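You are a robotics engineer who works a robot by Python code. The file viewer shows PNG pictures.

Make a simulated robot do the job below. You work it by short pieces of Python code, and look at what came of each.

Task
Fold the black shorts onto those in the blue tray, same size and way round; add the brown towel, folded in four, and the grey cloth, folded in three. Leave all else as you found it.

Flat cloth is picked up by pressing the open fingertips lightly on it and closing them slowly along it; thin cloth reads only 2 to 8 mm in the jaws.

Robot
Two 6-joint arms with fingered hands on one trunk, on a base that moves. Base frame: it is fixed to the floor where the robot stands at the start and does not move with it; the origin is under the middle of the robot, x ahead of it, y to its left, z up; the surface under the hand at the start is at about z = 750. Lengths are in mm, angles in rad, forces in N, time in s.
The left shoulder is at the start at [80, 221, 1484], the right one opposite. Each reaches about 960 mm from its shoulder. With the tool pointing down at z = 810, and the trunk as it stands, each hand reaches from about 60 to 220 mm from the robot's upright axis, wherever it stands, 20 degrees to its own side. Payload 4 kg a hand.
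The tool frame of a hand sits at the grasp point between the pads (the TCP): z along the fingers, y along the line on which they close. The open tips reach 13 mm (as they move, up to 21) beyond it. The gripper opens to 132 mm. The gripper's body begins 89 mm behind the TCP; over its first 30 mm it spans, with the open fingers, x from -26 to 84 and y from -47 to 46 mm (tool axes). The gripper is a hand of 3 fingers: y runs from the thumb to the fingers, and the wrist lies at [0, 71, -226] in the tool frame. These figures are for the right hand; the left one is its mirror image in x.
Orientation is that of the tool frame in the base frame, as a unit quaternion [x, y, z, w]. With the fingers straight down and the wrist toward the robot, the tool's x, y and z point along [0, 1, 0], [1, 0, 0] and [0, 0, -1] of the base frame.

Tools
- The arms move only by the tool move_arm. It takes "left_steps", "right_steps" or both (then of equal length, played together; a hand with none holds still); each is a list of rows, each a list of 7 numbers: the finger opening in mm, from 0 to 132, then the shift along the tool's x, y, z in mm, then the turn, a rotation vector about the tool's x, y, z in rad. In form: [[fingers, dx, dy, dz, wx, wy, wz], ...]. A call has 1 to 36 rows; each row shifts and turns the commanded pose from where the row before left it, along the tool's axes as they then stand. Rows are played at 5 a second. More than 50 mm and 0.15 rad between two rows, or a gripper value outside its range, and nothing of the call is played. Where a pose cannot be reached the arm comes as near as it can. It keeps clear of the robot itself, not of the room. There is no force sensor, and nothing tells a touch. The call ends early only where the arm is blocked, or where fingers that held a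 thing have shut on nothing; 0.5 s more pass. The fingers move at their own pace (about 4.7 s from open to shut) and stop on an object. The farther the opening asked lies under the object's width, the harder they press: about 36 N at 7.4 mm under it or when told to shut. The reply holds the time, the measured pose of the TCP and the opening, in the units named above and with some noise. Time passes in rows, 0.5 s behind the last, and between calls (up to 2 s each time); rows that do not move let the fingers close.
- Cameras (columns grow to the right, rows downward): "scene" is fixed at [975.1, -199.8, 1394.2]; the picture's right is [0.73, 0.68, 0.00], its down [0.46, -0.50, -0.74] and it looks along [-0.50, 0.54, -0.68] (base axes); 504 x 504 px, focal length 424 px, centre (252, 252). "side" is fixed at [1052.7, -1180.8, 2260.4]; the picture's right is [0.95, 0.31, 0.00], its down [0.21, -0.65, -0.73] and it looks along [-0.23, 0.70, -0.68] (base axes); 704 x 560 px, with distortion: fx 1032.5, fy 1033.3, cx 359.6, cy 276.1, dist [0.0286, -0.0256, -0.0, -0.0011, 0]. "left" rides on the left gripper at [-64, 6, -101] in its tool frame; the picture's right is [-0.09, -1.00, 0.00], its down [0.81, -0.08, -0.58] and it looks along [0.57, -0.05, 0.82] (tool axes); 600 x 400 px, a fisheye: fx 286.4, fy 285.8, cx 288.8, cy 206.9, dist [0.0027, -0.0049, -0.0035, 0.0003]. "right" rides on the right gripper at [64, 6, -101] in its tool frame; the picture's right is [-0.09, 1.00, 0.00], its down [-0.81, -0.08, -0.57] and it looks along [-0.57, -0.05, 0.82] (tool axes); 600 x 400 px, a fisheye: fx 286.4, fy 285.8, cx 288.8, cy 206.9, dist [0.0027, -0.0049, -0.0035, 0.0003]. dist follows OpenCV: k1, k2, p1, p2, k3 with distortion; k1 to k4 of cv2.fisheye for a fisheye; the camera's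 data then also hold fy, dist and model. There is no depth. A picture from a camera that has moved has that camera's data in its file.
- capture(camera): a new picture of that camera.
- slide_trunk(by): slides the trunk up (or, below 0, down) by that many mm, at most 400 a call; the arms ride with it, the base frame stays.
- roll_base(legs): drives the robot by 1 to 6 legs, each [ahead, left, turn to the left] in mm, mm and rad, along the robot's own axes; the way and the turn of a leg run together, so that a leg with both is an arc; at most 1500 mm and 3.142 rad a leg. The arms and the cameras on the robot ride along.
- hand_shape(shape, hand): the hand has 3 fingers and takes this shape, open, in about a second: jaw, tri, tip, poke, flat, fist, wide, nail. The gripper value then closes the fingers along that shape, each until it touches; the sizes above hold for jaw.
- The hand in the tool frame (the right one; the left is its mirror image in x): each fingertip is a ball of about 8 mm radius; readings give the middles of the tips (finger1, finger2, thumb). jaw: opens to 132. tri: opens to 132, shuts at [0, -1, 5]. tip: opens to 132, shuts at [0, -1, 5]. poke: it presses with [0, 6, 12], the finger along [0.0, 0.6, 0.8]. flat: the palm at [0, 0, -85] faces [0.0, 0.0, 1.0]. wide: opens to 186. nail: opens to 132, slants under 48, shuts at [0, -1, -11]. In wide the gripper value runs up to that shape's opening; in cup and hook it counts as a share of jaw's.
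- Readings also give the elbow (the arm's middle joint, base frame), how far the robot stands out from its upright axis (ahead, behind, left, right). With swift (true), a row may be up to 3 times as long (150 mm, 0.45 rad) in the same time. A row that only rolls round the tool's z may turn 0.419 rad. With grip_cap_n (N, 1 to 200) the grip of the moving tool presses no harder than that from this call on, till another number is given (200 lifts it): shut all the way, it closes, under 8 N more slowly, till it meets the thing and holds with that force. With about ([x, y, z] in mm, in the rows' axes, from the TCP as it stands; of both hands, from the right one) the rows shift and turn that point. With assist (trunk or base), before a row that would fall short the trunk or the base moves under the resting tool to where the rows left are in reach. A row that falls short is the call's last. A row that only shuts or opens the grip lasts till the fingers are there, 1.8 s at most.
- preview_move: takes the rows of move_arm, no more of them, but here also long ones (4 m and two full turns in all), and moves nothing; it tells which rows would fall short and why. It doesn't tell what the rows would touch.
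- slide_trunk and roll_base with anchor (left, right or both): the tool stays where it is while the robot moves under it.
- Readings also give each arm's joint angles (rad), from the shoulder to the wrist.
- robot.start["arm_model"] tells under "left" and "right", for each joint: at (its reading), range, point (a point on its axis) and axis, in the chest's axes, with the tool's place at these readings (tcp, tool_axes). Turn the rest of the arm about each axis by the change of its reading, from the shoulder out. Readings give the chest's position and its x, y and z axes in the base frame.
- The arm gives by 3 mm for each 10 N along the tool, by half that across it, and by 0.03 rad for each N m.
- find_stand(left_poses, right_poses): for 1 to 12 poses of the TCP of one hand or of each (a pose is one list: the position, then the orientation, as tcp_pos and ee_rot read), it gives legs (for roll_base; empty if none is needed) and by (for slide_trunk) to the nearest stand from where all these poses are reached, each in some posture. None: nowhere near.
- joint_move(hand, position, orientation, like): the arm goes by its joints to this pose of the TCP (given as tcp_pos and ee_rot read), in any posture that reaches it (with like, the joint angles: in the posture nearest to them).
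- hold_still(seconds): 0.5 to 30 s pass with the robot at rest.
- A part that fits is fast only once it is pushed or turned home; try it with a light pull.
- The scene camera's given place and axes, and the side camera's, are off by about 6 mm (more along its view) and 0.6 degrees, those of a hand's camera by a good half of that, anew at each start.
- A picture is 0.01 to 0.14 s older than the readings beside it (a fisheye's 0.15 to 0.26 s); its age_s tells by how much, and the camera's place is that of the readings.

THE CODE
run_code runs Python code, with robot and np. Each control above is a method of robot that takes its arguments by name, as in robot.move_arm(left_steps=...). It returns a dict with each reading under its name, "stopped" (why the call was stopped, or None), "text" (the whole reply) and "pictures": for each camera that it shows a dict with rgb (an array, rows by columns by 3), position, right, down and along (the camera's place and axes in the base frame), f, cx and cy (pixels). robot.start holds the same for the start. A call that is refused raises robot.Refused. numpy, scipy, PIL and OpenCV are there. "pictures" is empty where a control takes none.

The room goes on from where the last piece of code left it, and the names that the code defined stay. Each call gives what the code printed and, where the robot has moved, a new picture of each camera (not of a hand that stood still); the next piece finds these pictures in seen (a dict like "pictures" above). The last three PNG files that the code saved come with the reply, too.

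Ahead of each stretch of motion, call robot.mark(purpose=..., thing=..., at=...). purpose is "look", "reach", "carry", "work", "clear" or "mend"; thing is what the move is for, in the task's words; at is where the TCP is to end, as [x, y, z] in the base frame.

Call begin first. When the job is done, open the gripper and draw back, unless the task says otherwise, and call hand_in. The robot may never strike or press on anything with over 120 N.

Request:
begin()

```text
The code runs in /workdir/runs/start0.
clock: 0.0
left_tcp_pos: [442.4, 593.7, 877.1]
left_ee_rot: [0.707, 0.707, -0.001, 0.001]
left_grip_width: 131.8
left_shape: jaw
left_fingertips: [[-11.5, 73.8, 5.4], [12.2, 73.2, 4.5], [-0.3, -74.8, 4.2]]
left_joint angles: [0.712, 0.571, 0.0, 0.864, -0.469, -1.957, -0.773]
left_elbow: [257.0, 374.0, 1188.9]
right_tcp_pos: [561.4, -11.2, 877.8]
right_ee_rot: [0.707, 0.707, -0.001, 0.001]
right_grip_width: 131.8
right_shape: jaw
right_fingertips: [[12.9, 73.8, 6.0], [-11.7, 74.7, 5.1], [-0.4, -75.0, 3.2]]
right_joint angles: [-0.363, 0.658, 0.0, 0.71, 0.255, -2.019, 0.396]
right_elbow: [323.0, -129.0, 1211.0]
trunk travel left (down, up): [-737.0, 103.0]
robot x, y, heading: [-1.7, 1.8, -0.002]
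stands out: [700.0, 290.0, 650.0, 310.0]
chest position: [4.4, 2.4, 1484.2]
chest axes: [[1.0, 0.0, -0.003], [0.0, 1.0, -0.0016], [0.003, 0.0016, 1.0]]
at 0 s; pictures: scene, right, left, side
```

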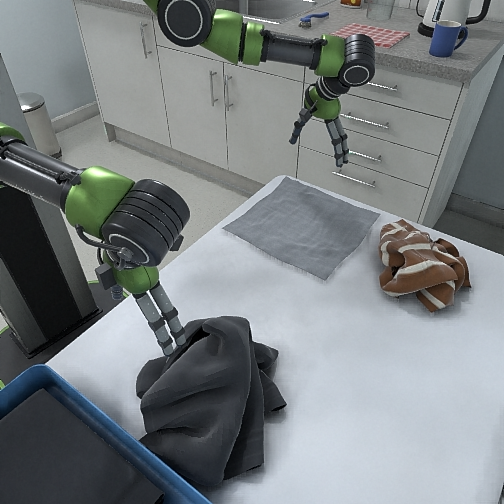

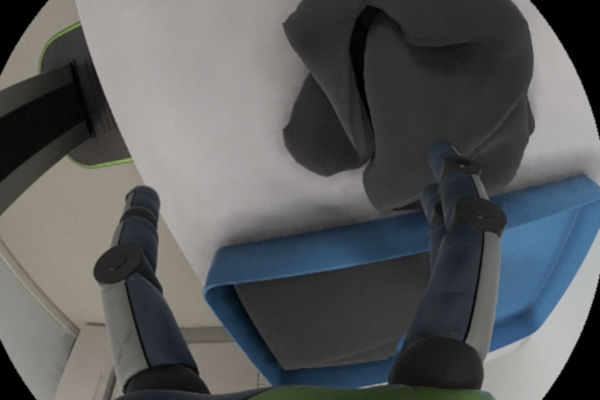

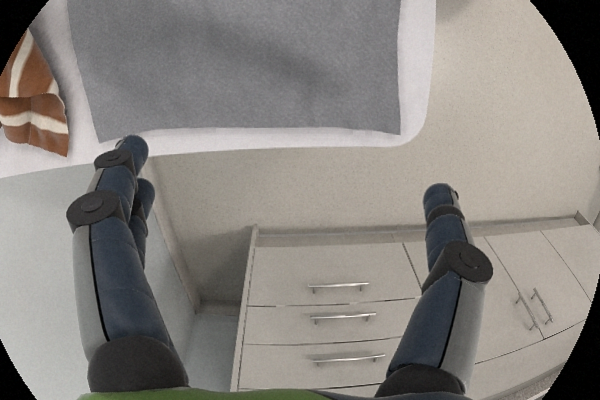

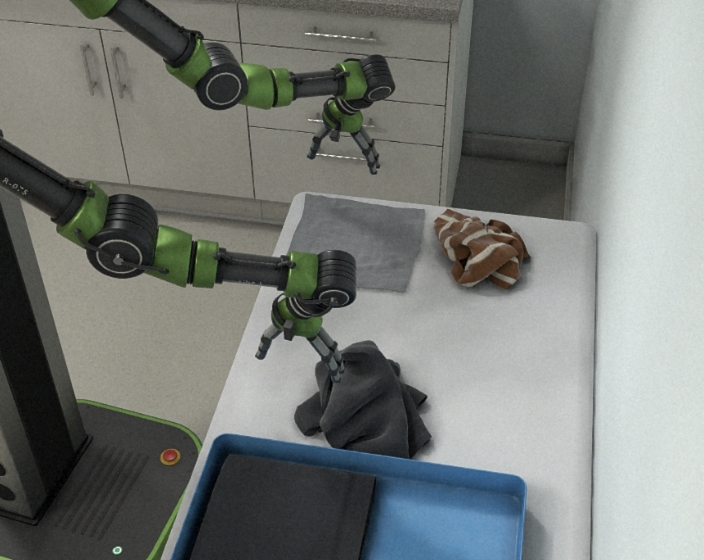

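```python
import numpy as np, cv2, os
from PIL import Image
print(robot.start.keys())
P=robot.start['pictures']
for k,v in P.items():
    print(k,{kk:(vv if kk!='rgb' else vv.shape) for kk,vv in v.items()})
print(robot.start['arm_model'])
print(os.getcwd(), os.listdir('.'))
def up(rgb,s=2,box=None,gamma=1.0):
    im=rgb
    if box: im=im[box[1]:box[3],box[0]:box[2]]
    im=(255*(im/255.0)**gamma).astype(np.uint8)
    return cv2.resize(im,None,fx=s,fy=s,interpolation=cv2.INTER_CUBIC)
Image.fromarray(up(P['side']['rgb'],2,gamma=0.7)).save('a.png')
Image.fromarray(up(P['scene']['rgb'],2,gamma=0.7)).save('b.png')
```

```text
dict_keys(['stopped', 'text', 'clock', 'left_tcp_pos', 'left_ee_rot', 'left_grip_width', 'left_shape', 'left_fingertips', 'left_joint angles', 'left_elbow', 'right_tcp_pos', 'right_ee_rot', 'right_grip_width', 'right_shape', 'right_fingertips', 'right_joint angles', 'right_elbow', 'trunk travel left (down, up)', 'robot x, y, heading', 'stands out', 'chest position', 'chest axes', 'pictures', 'arm_model'])
scene {'position': array([ 975.1, -199.8, 1394.2]), 'right': array([0.7322, 0.6811, 0.    ]), 'down': array([ 0.4617, -0.4964, -0.7351]), 'along': array([-0.5007,  0.5383, -0.6779]), 'f': 424.5, 'cx': 252.0, 'cy': 252.0, 'age_s': 0.117, 'rgb': (504, 504, 3)}
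right {'position': array([567.9,  53.2, 978.2]), 'right': array([ 9.957e-01, -9.240e-02, -7.000e-04]), 'down': array([-0.0751, -0.8136,  0.5766]), 'along': array([-0.0538, -0.5741, -0.817 ]), 'f': 286.4, 'cx': 288.8, 'cy': 206.9, 'fy': 285.8, 'dist': array([ 0.0027, -0.0049, -0.0035,  0.0003]), 'model': 'fisheye', 'age_s': 0.197, 'rgb': (400, 600, 3)}
left {'position': array([448.8, 530.1, 977.9]), 'right': array([-0.9955, -0.094 ,  0.001 ]), 'down': array([-0.0764,  0.8152,  0.5741]), 'along': array([-0.0548,  0.5714, -0.8188]), 'f': 286.4, 'cx': 288.8, 'cy': 206.9, 'fy': 285.8, 'dist': array([ 0.0027, -0.0049, -0.0035,  0.0003]), 'model': 'fisheye', 'age_s': 0.225, 'rgb': (400, 600, 3)}
side {'position': array([ 1052.7, -1180.8,  2260.4]), 'right': array([0.9511, 0.309 , 0.    ]), 'down': array([ 0.2098, -0.6458, -0.7341]), 'along': array([-0.2268,  0.6982, -0.679 ]), 'f': 1032.5, 'cx': 359.6, 'cy': 276.1, 'fy': 1033.3, 'dist': array([ 0.0286, -0.0256, -0.    , -0.0011,  0.    ]), 'model': 'radial', 'age_s': 0.099, 'rgb': (560, 704, 3)}
{'left': {'at': [0.71227, 0.57072, 0.0, 0.86394, -0.46932, -1.95669, -0.77318], 'range': [[-1.8675, 1.8675], [-1.15192, 2.16421], [0.0, 0.0], [0.03491, 2.56563], [-2.86234, 2.86234], [-2.00713, 2.00713], [-3.00197, 3.00197]], 'point': [[75.3, 218.3, 104.3], [75.6, 218.5, 0.7], [121.8, 258.3, -93.8], [253.9, 372.2, -293.6], [332.2, 439.8, -345.7], [506.7, 590.4, -376.6], [462.0, 590.5, -430.4]], 'axis': [[-0.003, -0.0016, 1.0], [0.6536, -0.7568, 0.0007], [0.0, 0.0, 0.0], [0.6536, -0.7568, 0.0007], [-0.7502, -0.6478, 0.1326], [0.5378, -0.7144, -0.4476], [0.6388, -0.0013, 0.7694]], 'slides': [False, False, False, False, False, False, False], 'tcp': [437.2, 590.9, -602.5], 'tool_axes': [[-0.0005, 1.0, 0.0021], [1.0, 0.0005, 0.0053], [0.0053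, 0.0021, -1.0]]}, 'right': {'at': [-0.36233, 0.65851, 0.0, 0.71087, 0.25534, -2.01882, 0.39602], 'range': [[-1.8675, 1.8675], [-1.15192, 2.16421], [0.0, 0.0], [0.03491, 2.56563], [-2.86234, 2.86234], [-2.00713, 2.00713], [-3.00197, 3.00197]], 'point': [[75.3, -223.4, 103.6], [75.6, -223.2, 0.0], [140.2, -198.6, -88.7], [319.0, -130.8, -272.5], [412.4, -95.3, -331.2], [625.6, -14.5, -377.0], [580.9, -14.4, -430.8]], 'axis': [[0.003, 0.0016, -1.0], [0.3545, -0.935, -0.0004], [0.0, 0.0, 0.0], [0.3545, -0.935, -0.0004], [0.9167, 0.3477, -0.1967], [0.2965, -0.9222, -0.2481], [-0.6384, 0.0018, -0.7697]], 'slides': [False, False, False, False, False, False, False], 'tcp': [556.1, -14.0, -603.0], 'tool_axes': [[0.0005, 1.0, 0.0019], [1.0, -0.0005, 0.0057], [0.0057, 0.0019, -1.0]]}}
/workdir/runs/start0 ['now.json', '.link', '.new', '.mark', '.shown', 'printed.txt', 'pics']
at 0 s; pictures: a.png, b.png
```

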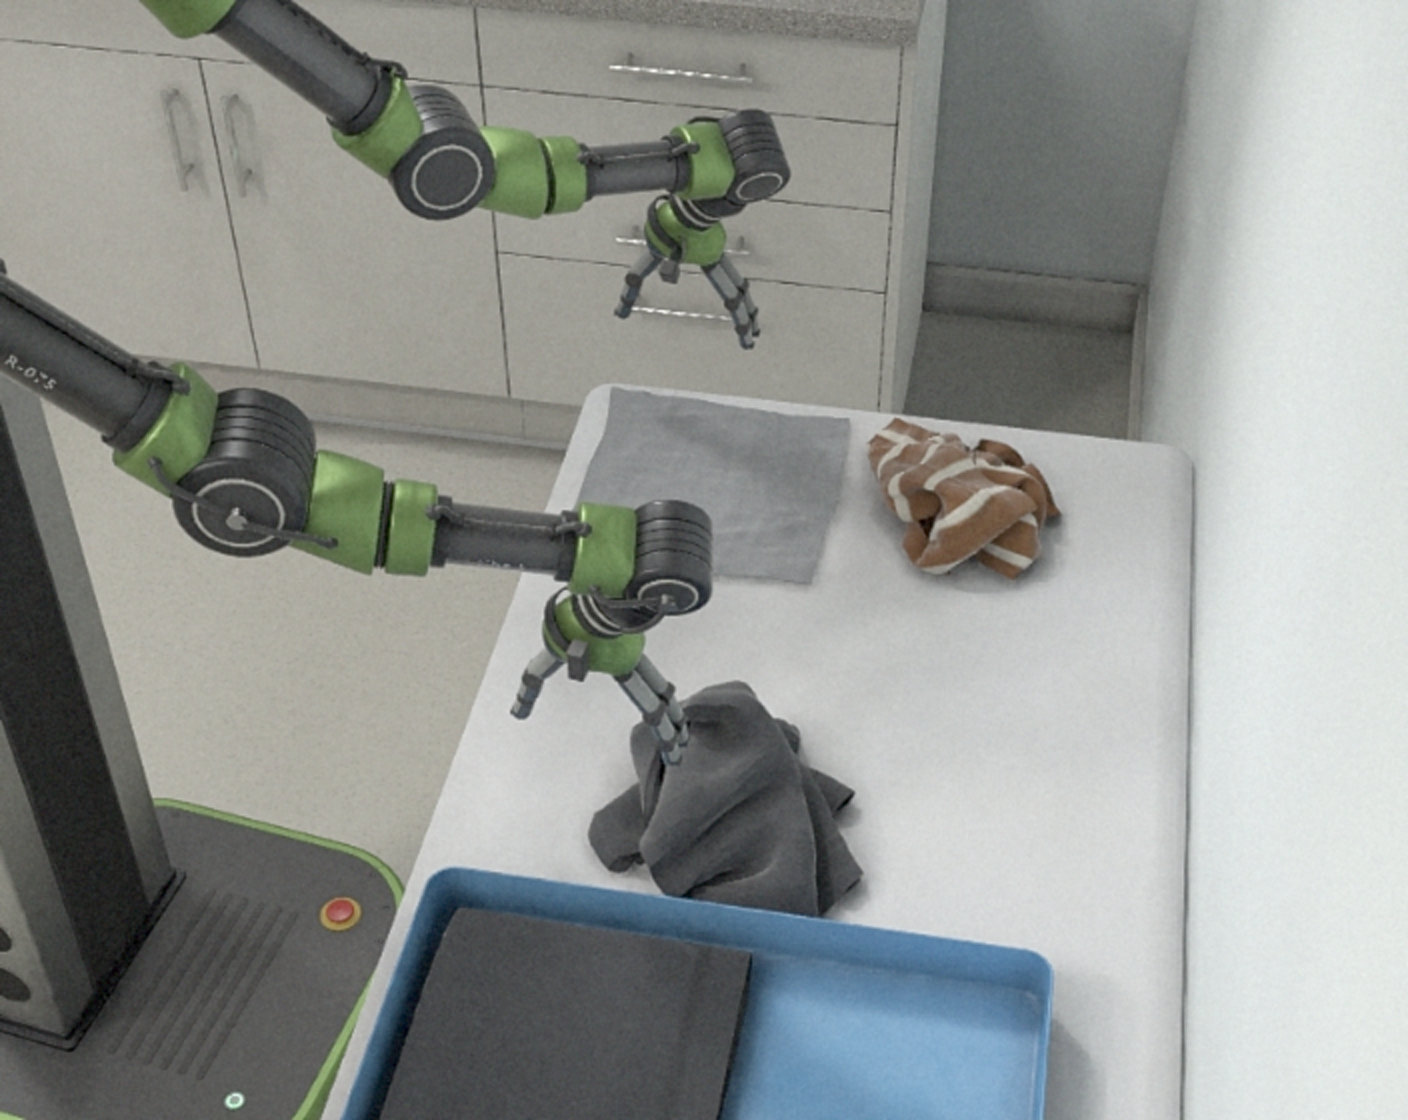

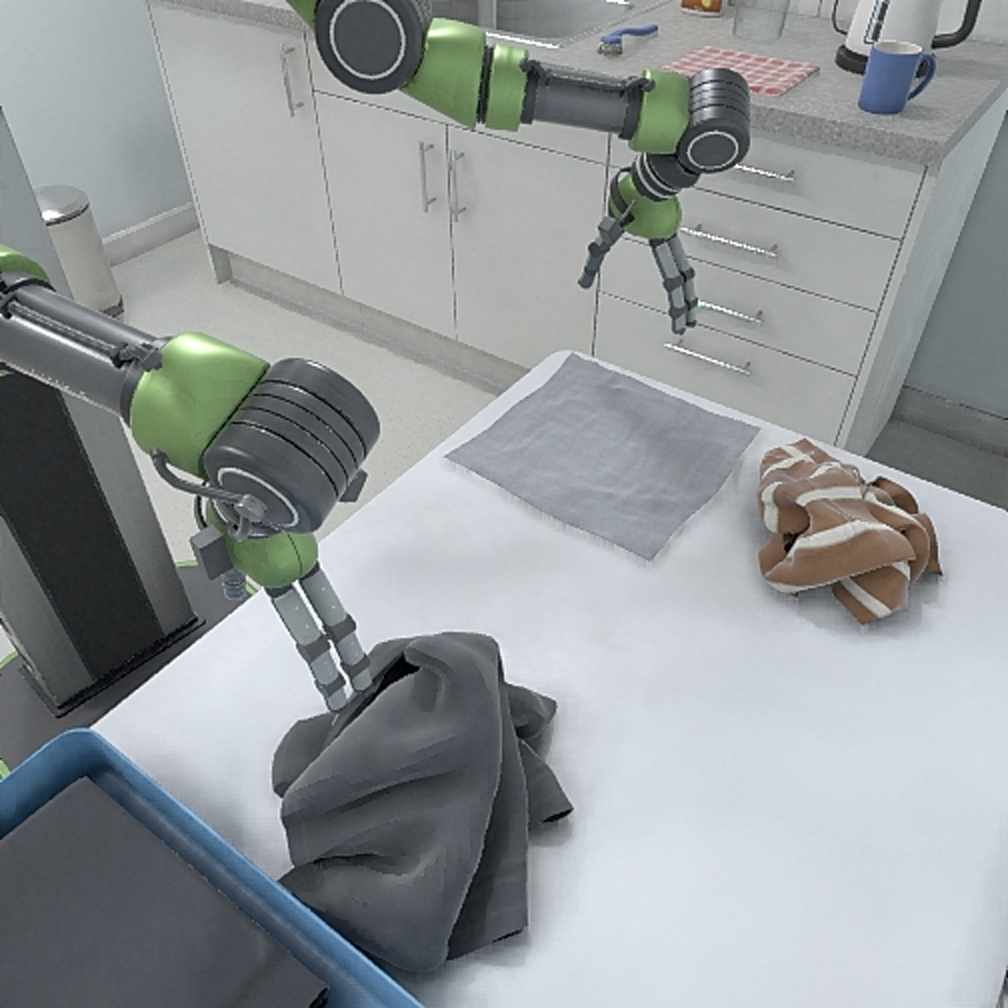

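```python
from scipy.spatial.transform import Rotation as Rot
def proj(c,X):
    X=np.asarray(X,float); d=X-c['position']
    x=d@c['right']; y=d@c['down']; z=d@c['along']
    f=c['f']; fy=c.get('fy',f); m=c.get('model')
    if m=='fisheye':
        r=np.hypot(x,y); th=np.arctan2(r,z); k=c['dist']
        td=th*(1+k[0]*th**2+k[1]*th**4+k[2]*th**6+k[3]*th**8)
        s=td/np.maximum(r,1e-9)
        u=f*x*s+c['cx']; v=fy*y*s+c['cy']
        u=np.where(th>1.5,-1e4,u)
    else:
        zz=np.where(z>1,z,np.nan)
        a=x/zz;b=y/zz
        if m=='radial':
            k1,k2,p1,p2,k3=c['dist']; r2=a*a+b*b; g=1+k1*r2+k2*r2**2+k3*r2**3
            a,b=a*g+2*p1*a*b+p2*(r2+2*a*a), b*g+p1*(r2+2*b*b)+2*p2*a*b
        u=np.nan_to_num(f*a+c['cx'],nan=-1e4); v=np.nan_to_num(fy*b+c['cy'],nan=-1e4)
    return np.stack([u,v],-1)
def ray(c,uv):
    f=c['f']; fy=c.get('fy',f); m=c.get('model')
    K=np.array([[f,0,c['cx']],[0,fy,c['cy']],[0,0,1.]])
    p=np.array(uv,float).reshape(1,1,2)
    if m=='fisheye':
        a=(uv[0]-c['cx'])/f; b=(uv[1]-c['cy'])/fy; td=np.hypot(a,b); k=c['dist']; th=td
        for _ in range(20): th=td/(1+k[0]*th**2+k[1]*th**4+k[2]*th**6+k[3]*th**8)
        s=np.sin(th)/max(td,1e-9); d=a*s*c['right']+b*s*c['down']+np.cos(th)*c['along']
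    else:
        a,b=cv2.undistortPoints(p,K,np.array(c['dist']) if m=='radial' else None)[0,0]
        d=a*c['right']+b*c['down']+c['along']
    return d/np.linalg.norm(d)
def hit(c,uv,z=750):
    d=ray(c,uv); return c['position']+d*(z-c['position'][2])/d[2]
def tri(*obs):
    A=np.zeros((3,3));b=np.zeros(3)
    for c,uv in obs:
        d=ray(c,uv); M=np.eye(3)-np.outer(d,d); A+=M; b+=M@c['position']
    X=np.linalg.solve(A,b)
    return X,[float(np.linalg.norm(np.cross(X-c['position'],ray(c,uv)))) for c,uv in obs]
def top(c,z=750,xr=(150,1250),yr=(-650,700),s=0.8,gamma=0.7,grid=100):
    # picture: up = +x, left = +y
    ys=np.arange(yr[1],yr[0],-1/s); xs=np.arange(xr[1],xr[0],-1/s)
    Y,X=np.meshgrid(ys,xs); uv=proj(c,np.stack([X,Y,np.full_like(X,z)],-1)).astype(np.float32)
    im=cv2.remap(c['rgb'],uv[...,0],uv[...,1],cv2.INTER_CUBIC)
    im=(255*(im/255.0)**gamma).astype(np.uint8)
    if grid:
        ov=im.copy()
        for x in range(int(np.ceil(xr[0]/grid))*grid,xr[1],grid):
            r=int(round((xr[1]-x)*s)); cv2.line(ov,(0,r),(im.shape[1],r),(255,255,0),1); cv2.putText(im,str(x),(2,r-2),0,0.45,(255,0,0),1);cv2.putText(ov,str(x),(2,r-2),0,0.45,(255,0,0),1)
        for y in range(int(np.ceil(yr[0]/grid))*grid,yr[1],grid):
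            q=int(round((yr[1]-y)*s)); cv2.line(ov,(q,0),(q,im.shape[0]),(255,255,0),1); cv2.putText(im,str(y),(q+2,12),0,0.45,(255,0,0),1);cv2.putText(ov,str(y),(q+2,12),0,0.45,(255,0,0),1)
        im=cv2.addWeighted(im,0.7,ov,0.3,0)
    return im
def sv(n,im): Image.fromarray(im).save(n)
sv('a.png',top(P['side'])); sv('b.png',top(P['scene'])); sv('c.png',top(P['right'],xr=(250,1150),yr=(-650,250),s=1.1))
```

```text
at 0 s; pictures: a.png, b.png, c.png
```

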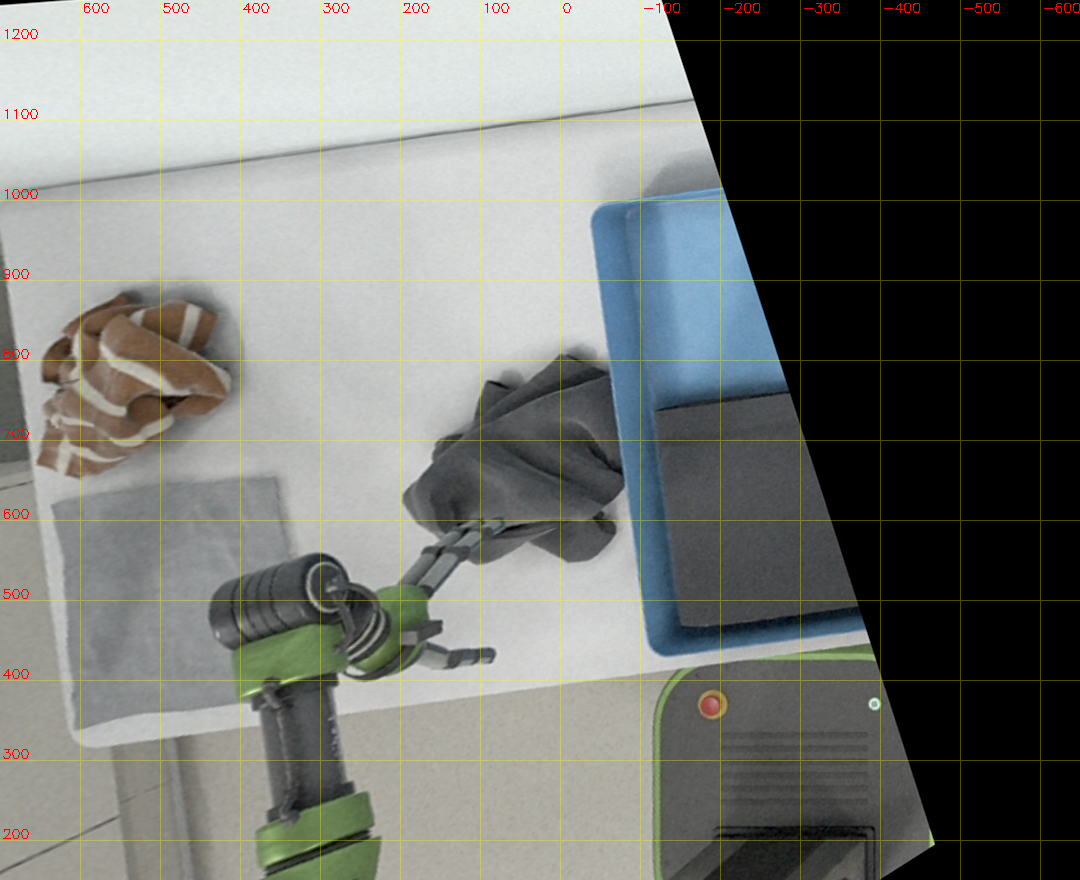

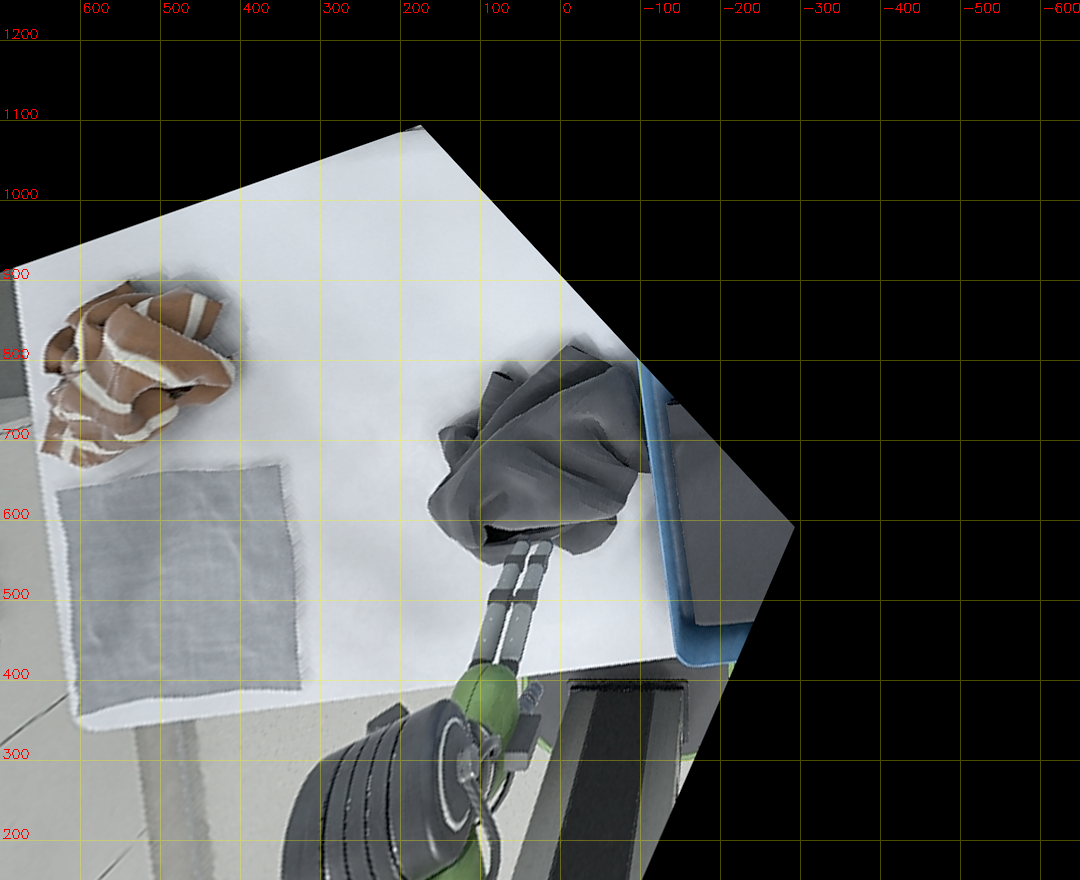

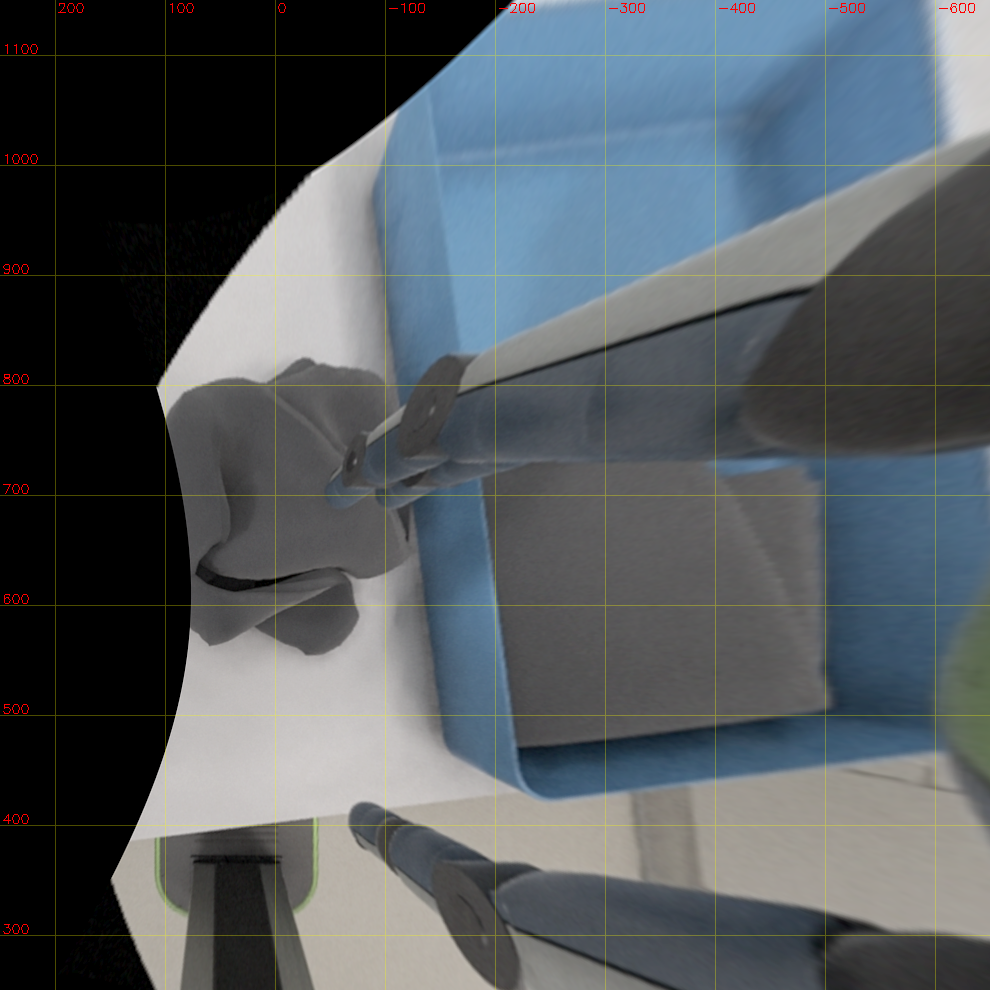

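```python
def cap(name,n=4):
    ims=[];c=None
    for i in range(n):
        r=robot.capture(camera=name); c=r['pictures'][name]; ims.append(c['rgb'].astype(float))
    c=dict(c); c['rgbf']=np.mean(ims,0); c['rgb']=np.clip(c['rgbf']+.5,0,255).astype(np.uint8); c['r']=r
    return c
def enh(c,box,s,lo,hi):
    im=c.get('rgbf',c['rgb']).astype(np.float32)[box[1]:box[3],box[0]:box[2]]
    im=cv2.resize(im,None,fx=s,fy=s,interpolation=cv2.INTER_CUBIC)
    return np.clip((im-lo)/(hi-lo)*255,0,255).astype(np.uint8)
S0={k:cap(k,6) for k in ['side','scene','right','left']}
print(S0['side']['r']['text'][:200])
sv('a.png',enh(S0['side'],(160,320,540,560),3.5,15,110))
sv('b.png',enh(S0['right'],(190,160,600,400),3.3,25,110))
sv('c.png',enh(S0['scene'],(0,290,320,504),4,15,130))
```

```text
taken
at 0 s; pictures: a.png, b.png, c.png
```

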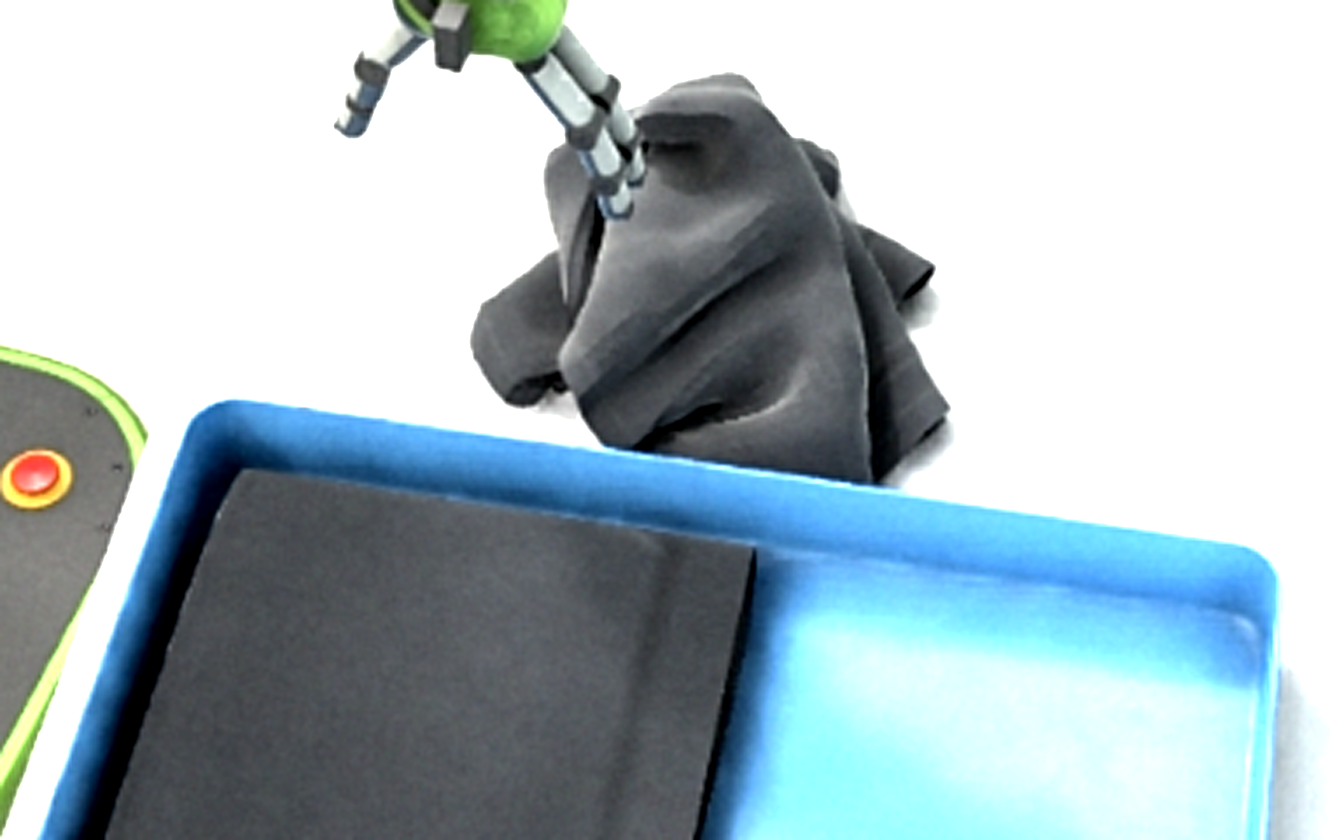

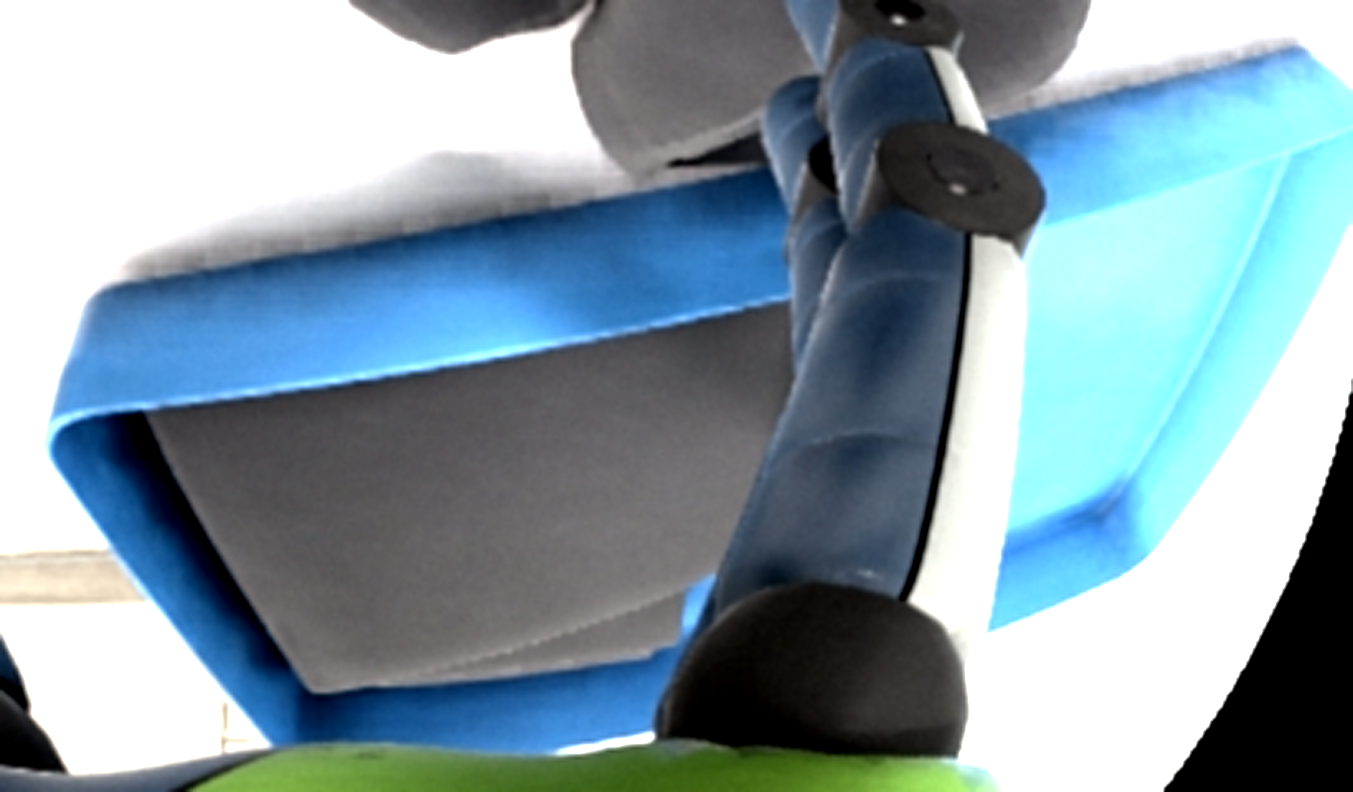

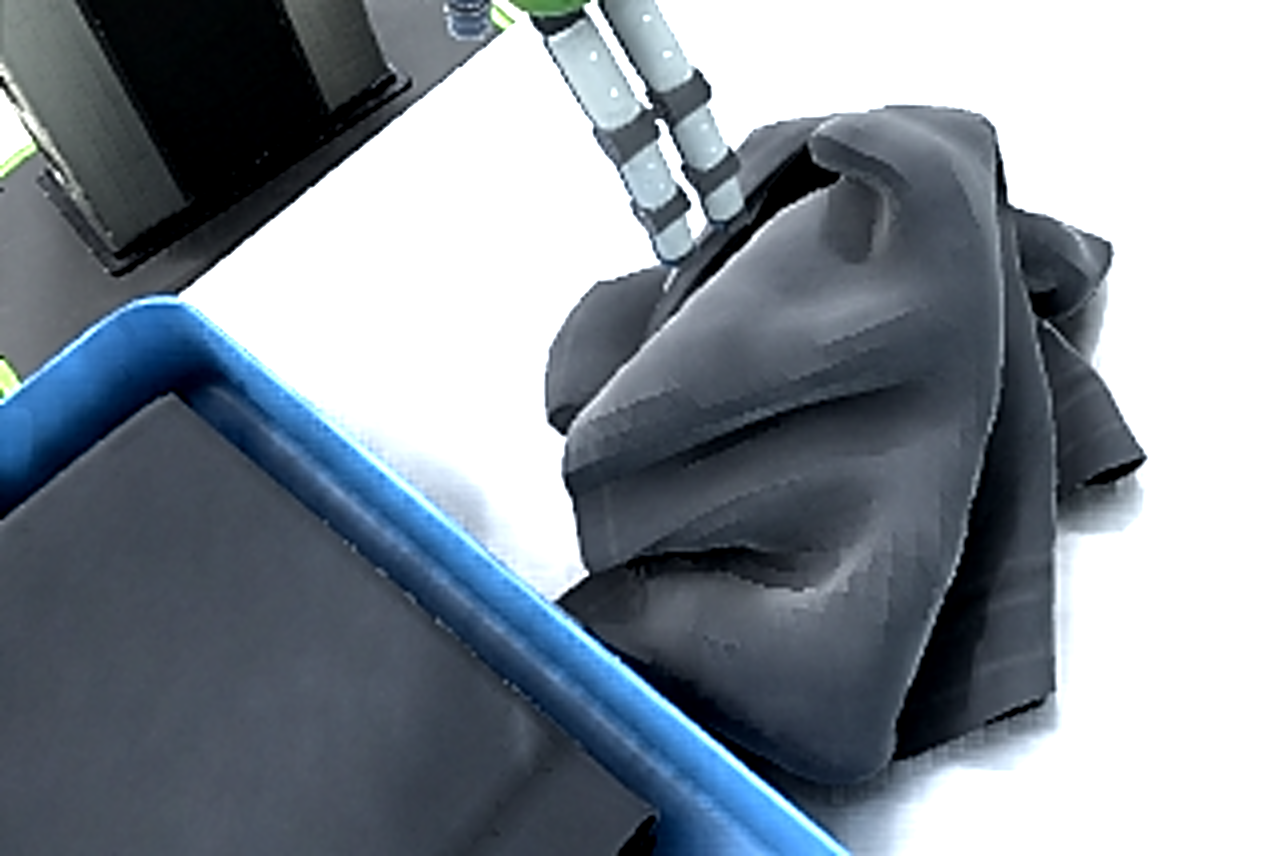

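```python
from scipy.optimize import least_squares
AM=robot.start['arm_model']
ST={'r':robot.start}
IDX=[0,1,3,4,5,6]
def rodr(a,t):
    a=np.asarray(a,float); a=a/np.linalg.norm(a)
    K=np.array([[0,-a[2],a[1]],[a[2],0,-a[0]],[-a[1],a[0],0]])
    return np.eye(3)+np.sin(t)*K+(1-np.cos(t))*K@K
def chest(r=None):
    r=r or ST['r']
    C=np.array(r['chest axes']).T; U,_,V=np.linalg.svd(C); return np.array(r['chest position'],float),U@V
def fk(h,q,ch=None,full=False):
    m=AM[h]; R=np.eye(3); t=np.zeros(3); pts=[];axs=[]
    for i in IDX:
        p=np.array(m['point'][i]); a=np.array(m['axis'][i]); a=a/np.linalg.norm(a)
        pts.append(R@p+t); axs.append(R@a)
        Ri=rodr(a,q[i]-m['at'][i]); t=t+R@(p-Ri@p); R=R@Ri
    T=np.array(m['tool_axes']).T; U,_,V=np.linalg.svd(T); T=U@V
    cp,cR=ch or chest()
    pos=cR@(R@np.array(m['tcp'])+t)+cp; Rr=cR@R@T
    if full: return pos,Rr,np.array(pts)@cR.T+cp,np.array(axs)@cR.T
    return pos,Rr
def ik(h,pos,R,q0,ch=None,it=60,lim=True):
    q=np.array(q0,float); rg=np.array(AM[h]['range']); ch=ch or chest()
    for k in range(it):
        p,Rr,pts,axs=fk(h,q,ch,True)
        e=np.r_[(pos-p)/300,Rot.from_matrix(R@Rr.T).as_rotvec()]
        if np.linalg.norm(e)<3e-4: break
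        J=np.c_[np.cross(axs,p-pts)/300,axs].T
        dq=J.T@np.linalg.solve(J@J.T+1e-3*np.eye(6),e)
        dq*=min(1,0.4/np.abs(dq).max())
        q[IDX]+=dq
        if lim: q=np.clip(q,rg[:,0],rg[:,1])
    return q,np.linalg.norm(e[:3])*300,np.linalg.norm(e[3:])
def Rdown(yaw_deg,tilt=0,tdir=0):
    # yaw: heading of tool +y (thumb->fingers) in base frame; tilt: finger direction leans toward heading tdir
    a=np.radians(yaw_deg); y=np.array([np.cos(a),np.sin(a),0]); z=np.array([0,0,-1.]); R=np.c_[np.cross(y,z),y,z]
    if tilt:
        d=np.array([np.cos(np.radians(tdir)),np.sin(np.radians(tdir)),0]); R=rodr(np.cross(z,d),np.radians(tilt))@R
    return R
for h in ['left','right']:
    print(fk(h,robot.start[h+'_joint angles']))
cp,cR=chest()
for h,pts in [('right',[(500,-100),(700,-100),(850,-100),(500,200),(700,200),(850,200),(700,-400),(900,-400)]),('left',[(500,100),(700,100),(850,100),(500,450),(700,450),(850,450),(700,-150)])]:
  for dz in [0,-200]:
    print(h,'trunk',dz)
    for xy in pts:
        s=''
        for yaw in range(-180,180,30):
            q0=np.array(robot.start[h+'_joint angles']); best=None
            for q7 in [-2,0,2]:
                q0[6]=q7;q0[4]=0;q0[5]=-1.3
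                q,e,er=ik(h,np.array([*xy,760.]),Rdown(yaw),q0,(cp+[0,0,dz],cR))
                if e<2 and er<.01 and q[5]<0 and abs(q[4])<1.8: best=q;break
            s+=(' %5.1f/%4.1f'%(best[5],best[6]) if best is not None else '      -    ')
        print(xy,s)
print(list(range(-180,180,30)))
```

```text
(array([440.02836325, 592.27169206, 879.60853249]), array([[-5.52205799e-04,  9.99996616e-01,  2.54223995e-03],
       [ 9.99999755e-01,  5.51107425e-04,  4.32729824e-04],
       [ 4.31327312e-04,  2.54247828e-03, -9.99996675e-01]]))
(array([557.98002283, -12.54594689, 879.06749974]), array([[-3.00338965e-04,  9.99999027e-01,  1.36243816e-03],
       [ 9.99999808e-01,  3.01076735e-04, -5.41334552e-04],
       [-5.41744223e-04,  1.36227531e-03, -9.99998925e-01]]))
right trunk 0
(500, -100)   -0.7/-2.6  -0.7/ 2.7  -0.9/ 1.9  -1.3/ 1.5  -1.5/ 1.0  -1.7/ 0.6  -1.8/ 0.2  -1.8/-0.2  -1.7/-0.6  -1.6/-1.0  -1.3/-1.4  -1.0/-1.9
(700, -100)       -          -          -          -          -          -          -          -          -          -          -          -    
(850, -100)       -          -          -          -          -          -          -          -          -          -          -          -    
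(500, 200)       -          -          -          -          -          -          -          -          -          -          -          -    
(700, 200)       -          -          -          -          -          -          -          -          -          -          -          -    
(850, 200)       -          -          -          -          -          -          -          -          -          -          -          -    
(700, -400)       -          -          -          -          -          -          -          -          -          -          -          -    
(900, -400)       -          -          -          -          -          -          -          -          -          -          -          -    
right trunk -200
(500, -100)   -1.2/-2.8  -1.2/ 2.9  -1.4/ 2.3  -1.7/ 1.9      -          -          -          -          -          -      -1.8/-1.8  -1.5/-2.3
(700, -100)   -1.0/-2.9  -1.1/ 2.7  -1.3/ 2.1  -1.5/ 1.6  -1.6/ 1.0      -          -          -          -      -1.6/-1.2  -1.4/-1.7  -1.2/-2.3
(850, -100)       -          -          -          -          -          -          -          -          -          -          -          -    
(500, 200)   -1.3/-2.2  -1.1/-2.8  -1.1/ 2.8  -1.3/ 2.2  -1.6/ 1.7  -1.8/ 1.3  -1.9/ 0.8      -          -      -1.9/-0.8  -1.8/-1.3  -1.6/-1.7
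(700, 200)       -          -          -          -          -          -          -          -          -          -          -          -    
(850, 200)       -          -          -          -          -          -          -          -          -          -          -          -    
(700, -400)   -1.0/ 2.8  -1.2/ 2.2  -1.4/ 1.6      -          -          -          -          -          -      -1.4/-1.7  -1.2/-2.2  -1.0/-2.8
(900, -400)       -          -          -          -          -          -          -          -          -          -          -          -    
left trunk 0
(500, 100)   -0.7/-2.6  -1.0/-1.9  -1.3/-1.4  -1.6/-1.0  -1.7/-0.6  -1.8/-0.2  -1.8/ 0.2  -1.7/ 0.6  -1.5/ 1.0  -1.3/ 1.5  -0.9/ 1.9  -0.7/ 2.7
(700, 100)       -          -          -          -          -          -          -          -          -          -          -          -    
(850, 100)       -          -          -          -          -          -          -          -          -          -          -          -    
(500, 450)   -0.7/ 2.3      -      -0.8/-2.2  -1.1/-1.6  -1.4/-1.2  -1.5/-0.7      -          -          -      -1.5/ 0.8  -1.3/ 1.2  -1.1/ 1.7
(700, 450)       -          -          -          -          -          -          -          -          -          -          -          -    
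(850, 450)       -          -          -          -          -          -          -          -          -          -          -          -    
(700, -150)       -          -          -          -          -          -          -          -          -          -          -          -    
left trunk -200
(500, 100)   -1.2/-2.8  -1.5/-2.3  -1.8/-1.8      -          -          -          -          -          -      -1.7/ 1.9  -1.4/ 2.3  -1.2/ 2.9
(700, 100)   -1.0/-2.9  -1.2/-2.3  -1.4/-1.7  -1.6/-1.2      -          -          -          -      -1.6/ 1.0  -1.5/ 1.6  -1.2/ 2.1  -1.1/ 2.7
(850, 100)       -          -          -          -          -          -          -          -          -          -          -          -    
(500, 450)   -1.3/ 2.6      -      -1.3/-2.5  -1.6/-2.0  -1.9/-1.6      -          -          -          -          -      -1.8/ 1.6  -1.5/ 2.1
(700, 450)   -1.0/ 2.7  -1.0/-2.9  -1.1/-2.3  -1.3/-1.7      -          -          -          -          -          -      -1.4/ 1.5  -1.2/ 2.0
(850, 450)       -          -          -          -          -          -          -          -          -          -          -          -    
(700, -150)       -          -          -          -          -          -          -          -          -          -          -          -    
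[-180, -150, -120, -90, -60, -30, 0, 30, 60, 90, 120, 150]
at 0 s; pictures: none, as the robot has not moved
```

```python
sc,sd,rt,lf=[S0[k] for k in ['scene','side','right','left']]
print('col FL',tri((sc,(102,311)),(sd,(92,437))))
print('col FR',tri((sc,(29,358)),(sd,(36,524))))
print('cloth far-left',tri((sc,(380,213.5)),(sd,(425,209)),(lf,(100,143))))
print('cloth near-left',tri((sc,(286,176)),(sd,(305.5,194)),(lf,(401,135))))
print('cloth far-right',tri((sc,(326.5,280)),(sd,(405.5,292))))
for nm,c,uv in [('sc',sc,(380,213.5)),('sd',sd,(425,209)),('lf',lf,(100,143)),('sc',sc,(286,176)),('sd',sd,(305.5,194)),('lf',lf,(401,135))]: print(nm,hit(c,uv,752))
print('sample NL',tri((sc,(43,388.5)),(sd,(229.5,454.5))))
print('sample FL',tri((sc,(163.5,493)),(sd,(376,476.5))))
print('tray NL',tri((sc,(38,364.5)),(sd,(218,436)),(rt,(205,290))))
print('heap flap1',tri((sc,(286.5,404.5)),(sd,(427,396.5))))
print('heap flap2',tri((sc,(263.5,464)),(sd,(431,437))))
print('heap lobe',tri((sc,(278,351)),(sd,(399,365))))
print('heap top',tri((sc,(247,319)),(sd,(373,342))))
for h in ['left','right']:
    r=robot.start; R=Rot.from_quat(r[h+'_ee_rot']).as_matrix(); tips=np.array(r[h+'_tcp_pos'])+np.array(r[h+'_fingertips'])@R.T
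    print(h,proj(sc,tips).round(1).tolist(),proj(sd,tips).round(1).tolist())
sv('a.png',enh(sc,(120,290,310,500),6,25,125))
sv('b.png',enh(rt,(260,0,560,220),4.5,30,120))
sv('c.png',enh(sc,(360,200,490,330),8,20,230))
```

```text
col FL (array([-73.81812475, 146.56808129, 222.73773854]), [4.250633616678021, 4.250633616678156])
col FR (array([ -66.62155098, -121.76207784,  233.5765321 ]), [3.5989867945634995, 3.598986794563472])
cloth far-left (array([627.98786959, 633.83804687, 748.52159252]), [6.723728973527979, 6.705798708213928, 2.9583929898252252])
cloth near-left (array([342.36664117, 608.2799064 , 744.78216306]), [8.747683660975737, 5.277881905044739, 4.565177985129039])
cloth far-right (array([644.37712503, 404.34648236, 697.10244475]), [3.633130097637248, 3.6331300976374474])
sc [637.00269059 628.85546478 752.        ]
sd [622.21934406 634.31076475 752.        ]
lf [623.67039265 629.14762281 752.        ]
sc [358.26499605 601.60956184 752.        ]
sd [340.00025568 601.27840106 752.        ]
lf [343.34536494 602.08911962 752.        ]
sample NL (array([ 481.27913356, -168.13412637,  766.81770096]), [4.1533543935114565, 4.153354393511308])
sample FL (array([ 746.73630578, -133.16574743,  768.70268563]), [4.766707817862992, 4.7667078178630256])
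tray NL (array([ 462.58137785, -159.43165091,  804.27460006]), [6.156158269508976, 5.9078029558846525, 2.9270008923442563])
heap flap1 (array([781.12670248,  86.449596  , 750.25138514]), [5.728813160740508, 5.728813160740436])
heap flap2 (array([815.88730483, -10.01034165, 757.16877338]), [6.540772091186764, 6.540772091186579])
heap lobe (array([700.23030775, 164.73799311, 731.35806616]), [3.249957539015254, 3.2499575390152384])
heap top (array([654.81911947, 131.4373388 , 816.37287154]), [2.751162643629492, 2.751162643629448])
left [[335.1, 160.8], [340.6, 156.6], [289.4, 138.1]] [[375.1, 171.8], [378.0, 165.3], [313.9, 156.2]]
right [[177.1, 337.3], [164.3, 347.4], [112.4, 290.2]] [[342.0, 369.4], [338.1, 378.9], [262.4, 354.7]]
at 0 s; pictures: a.png, b.png, c.png
```

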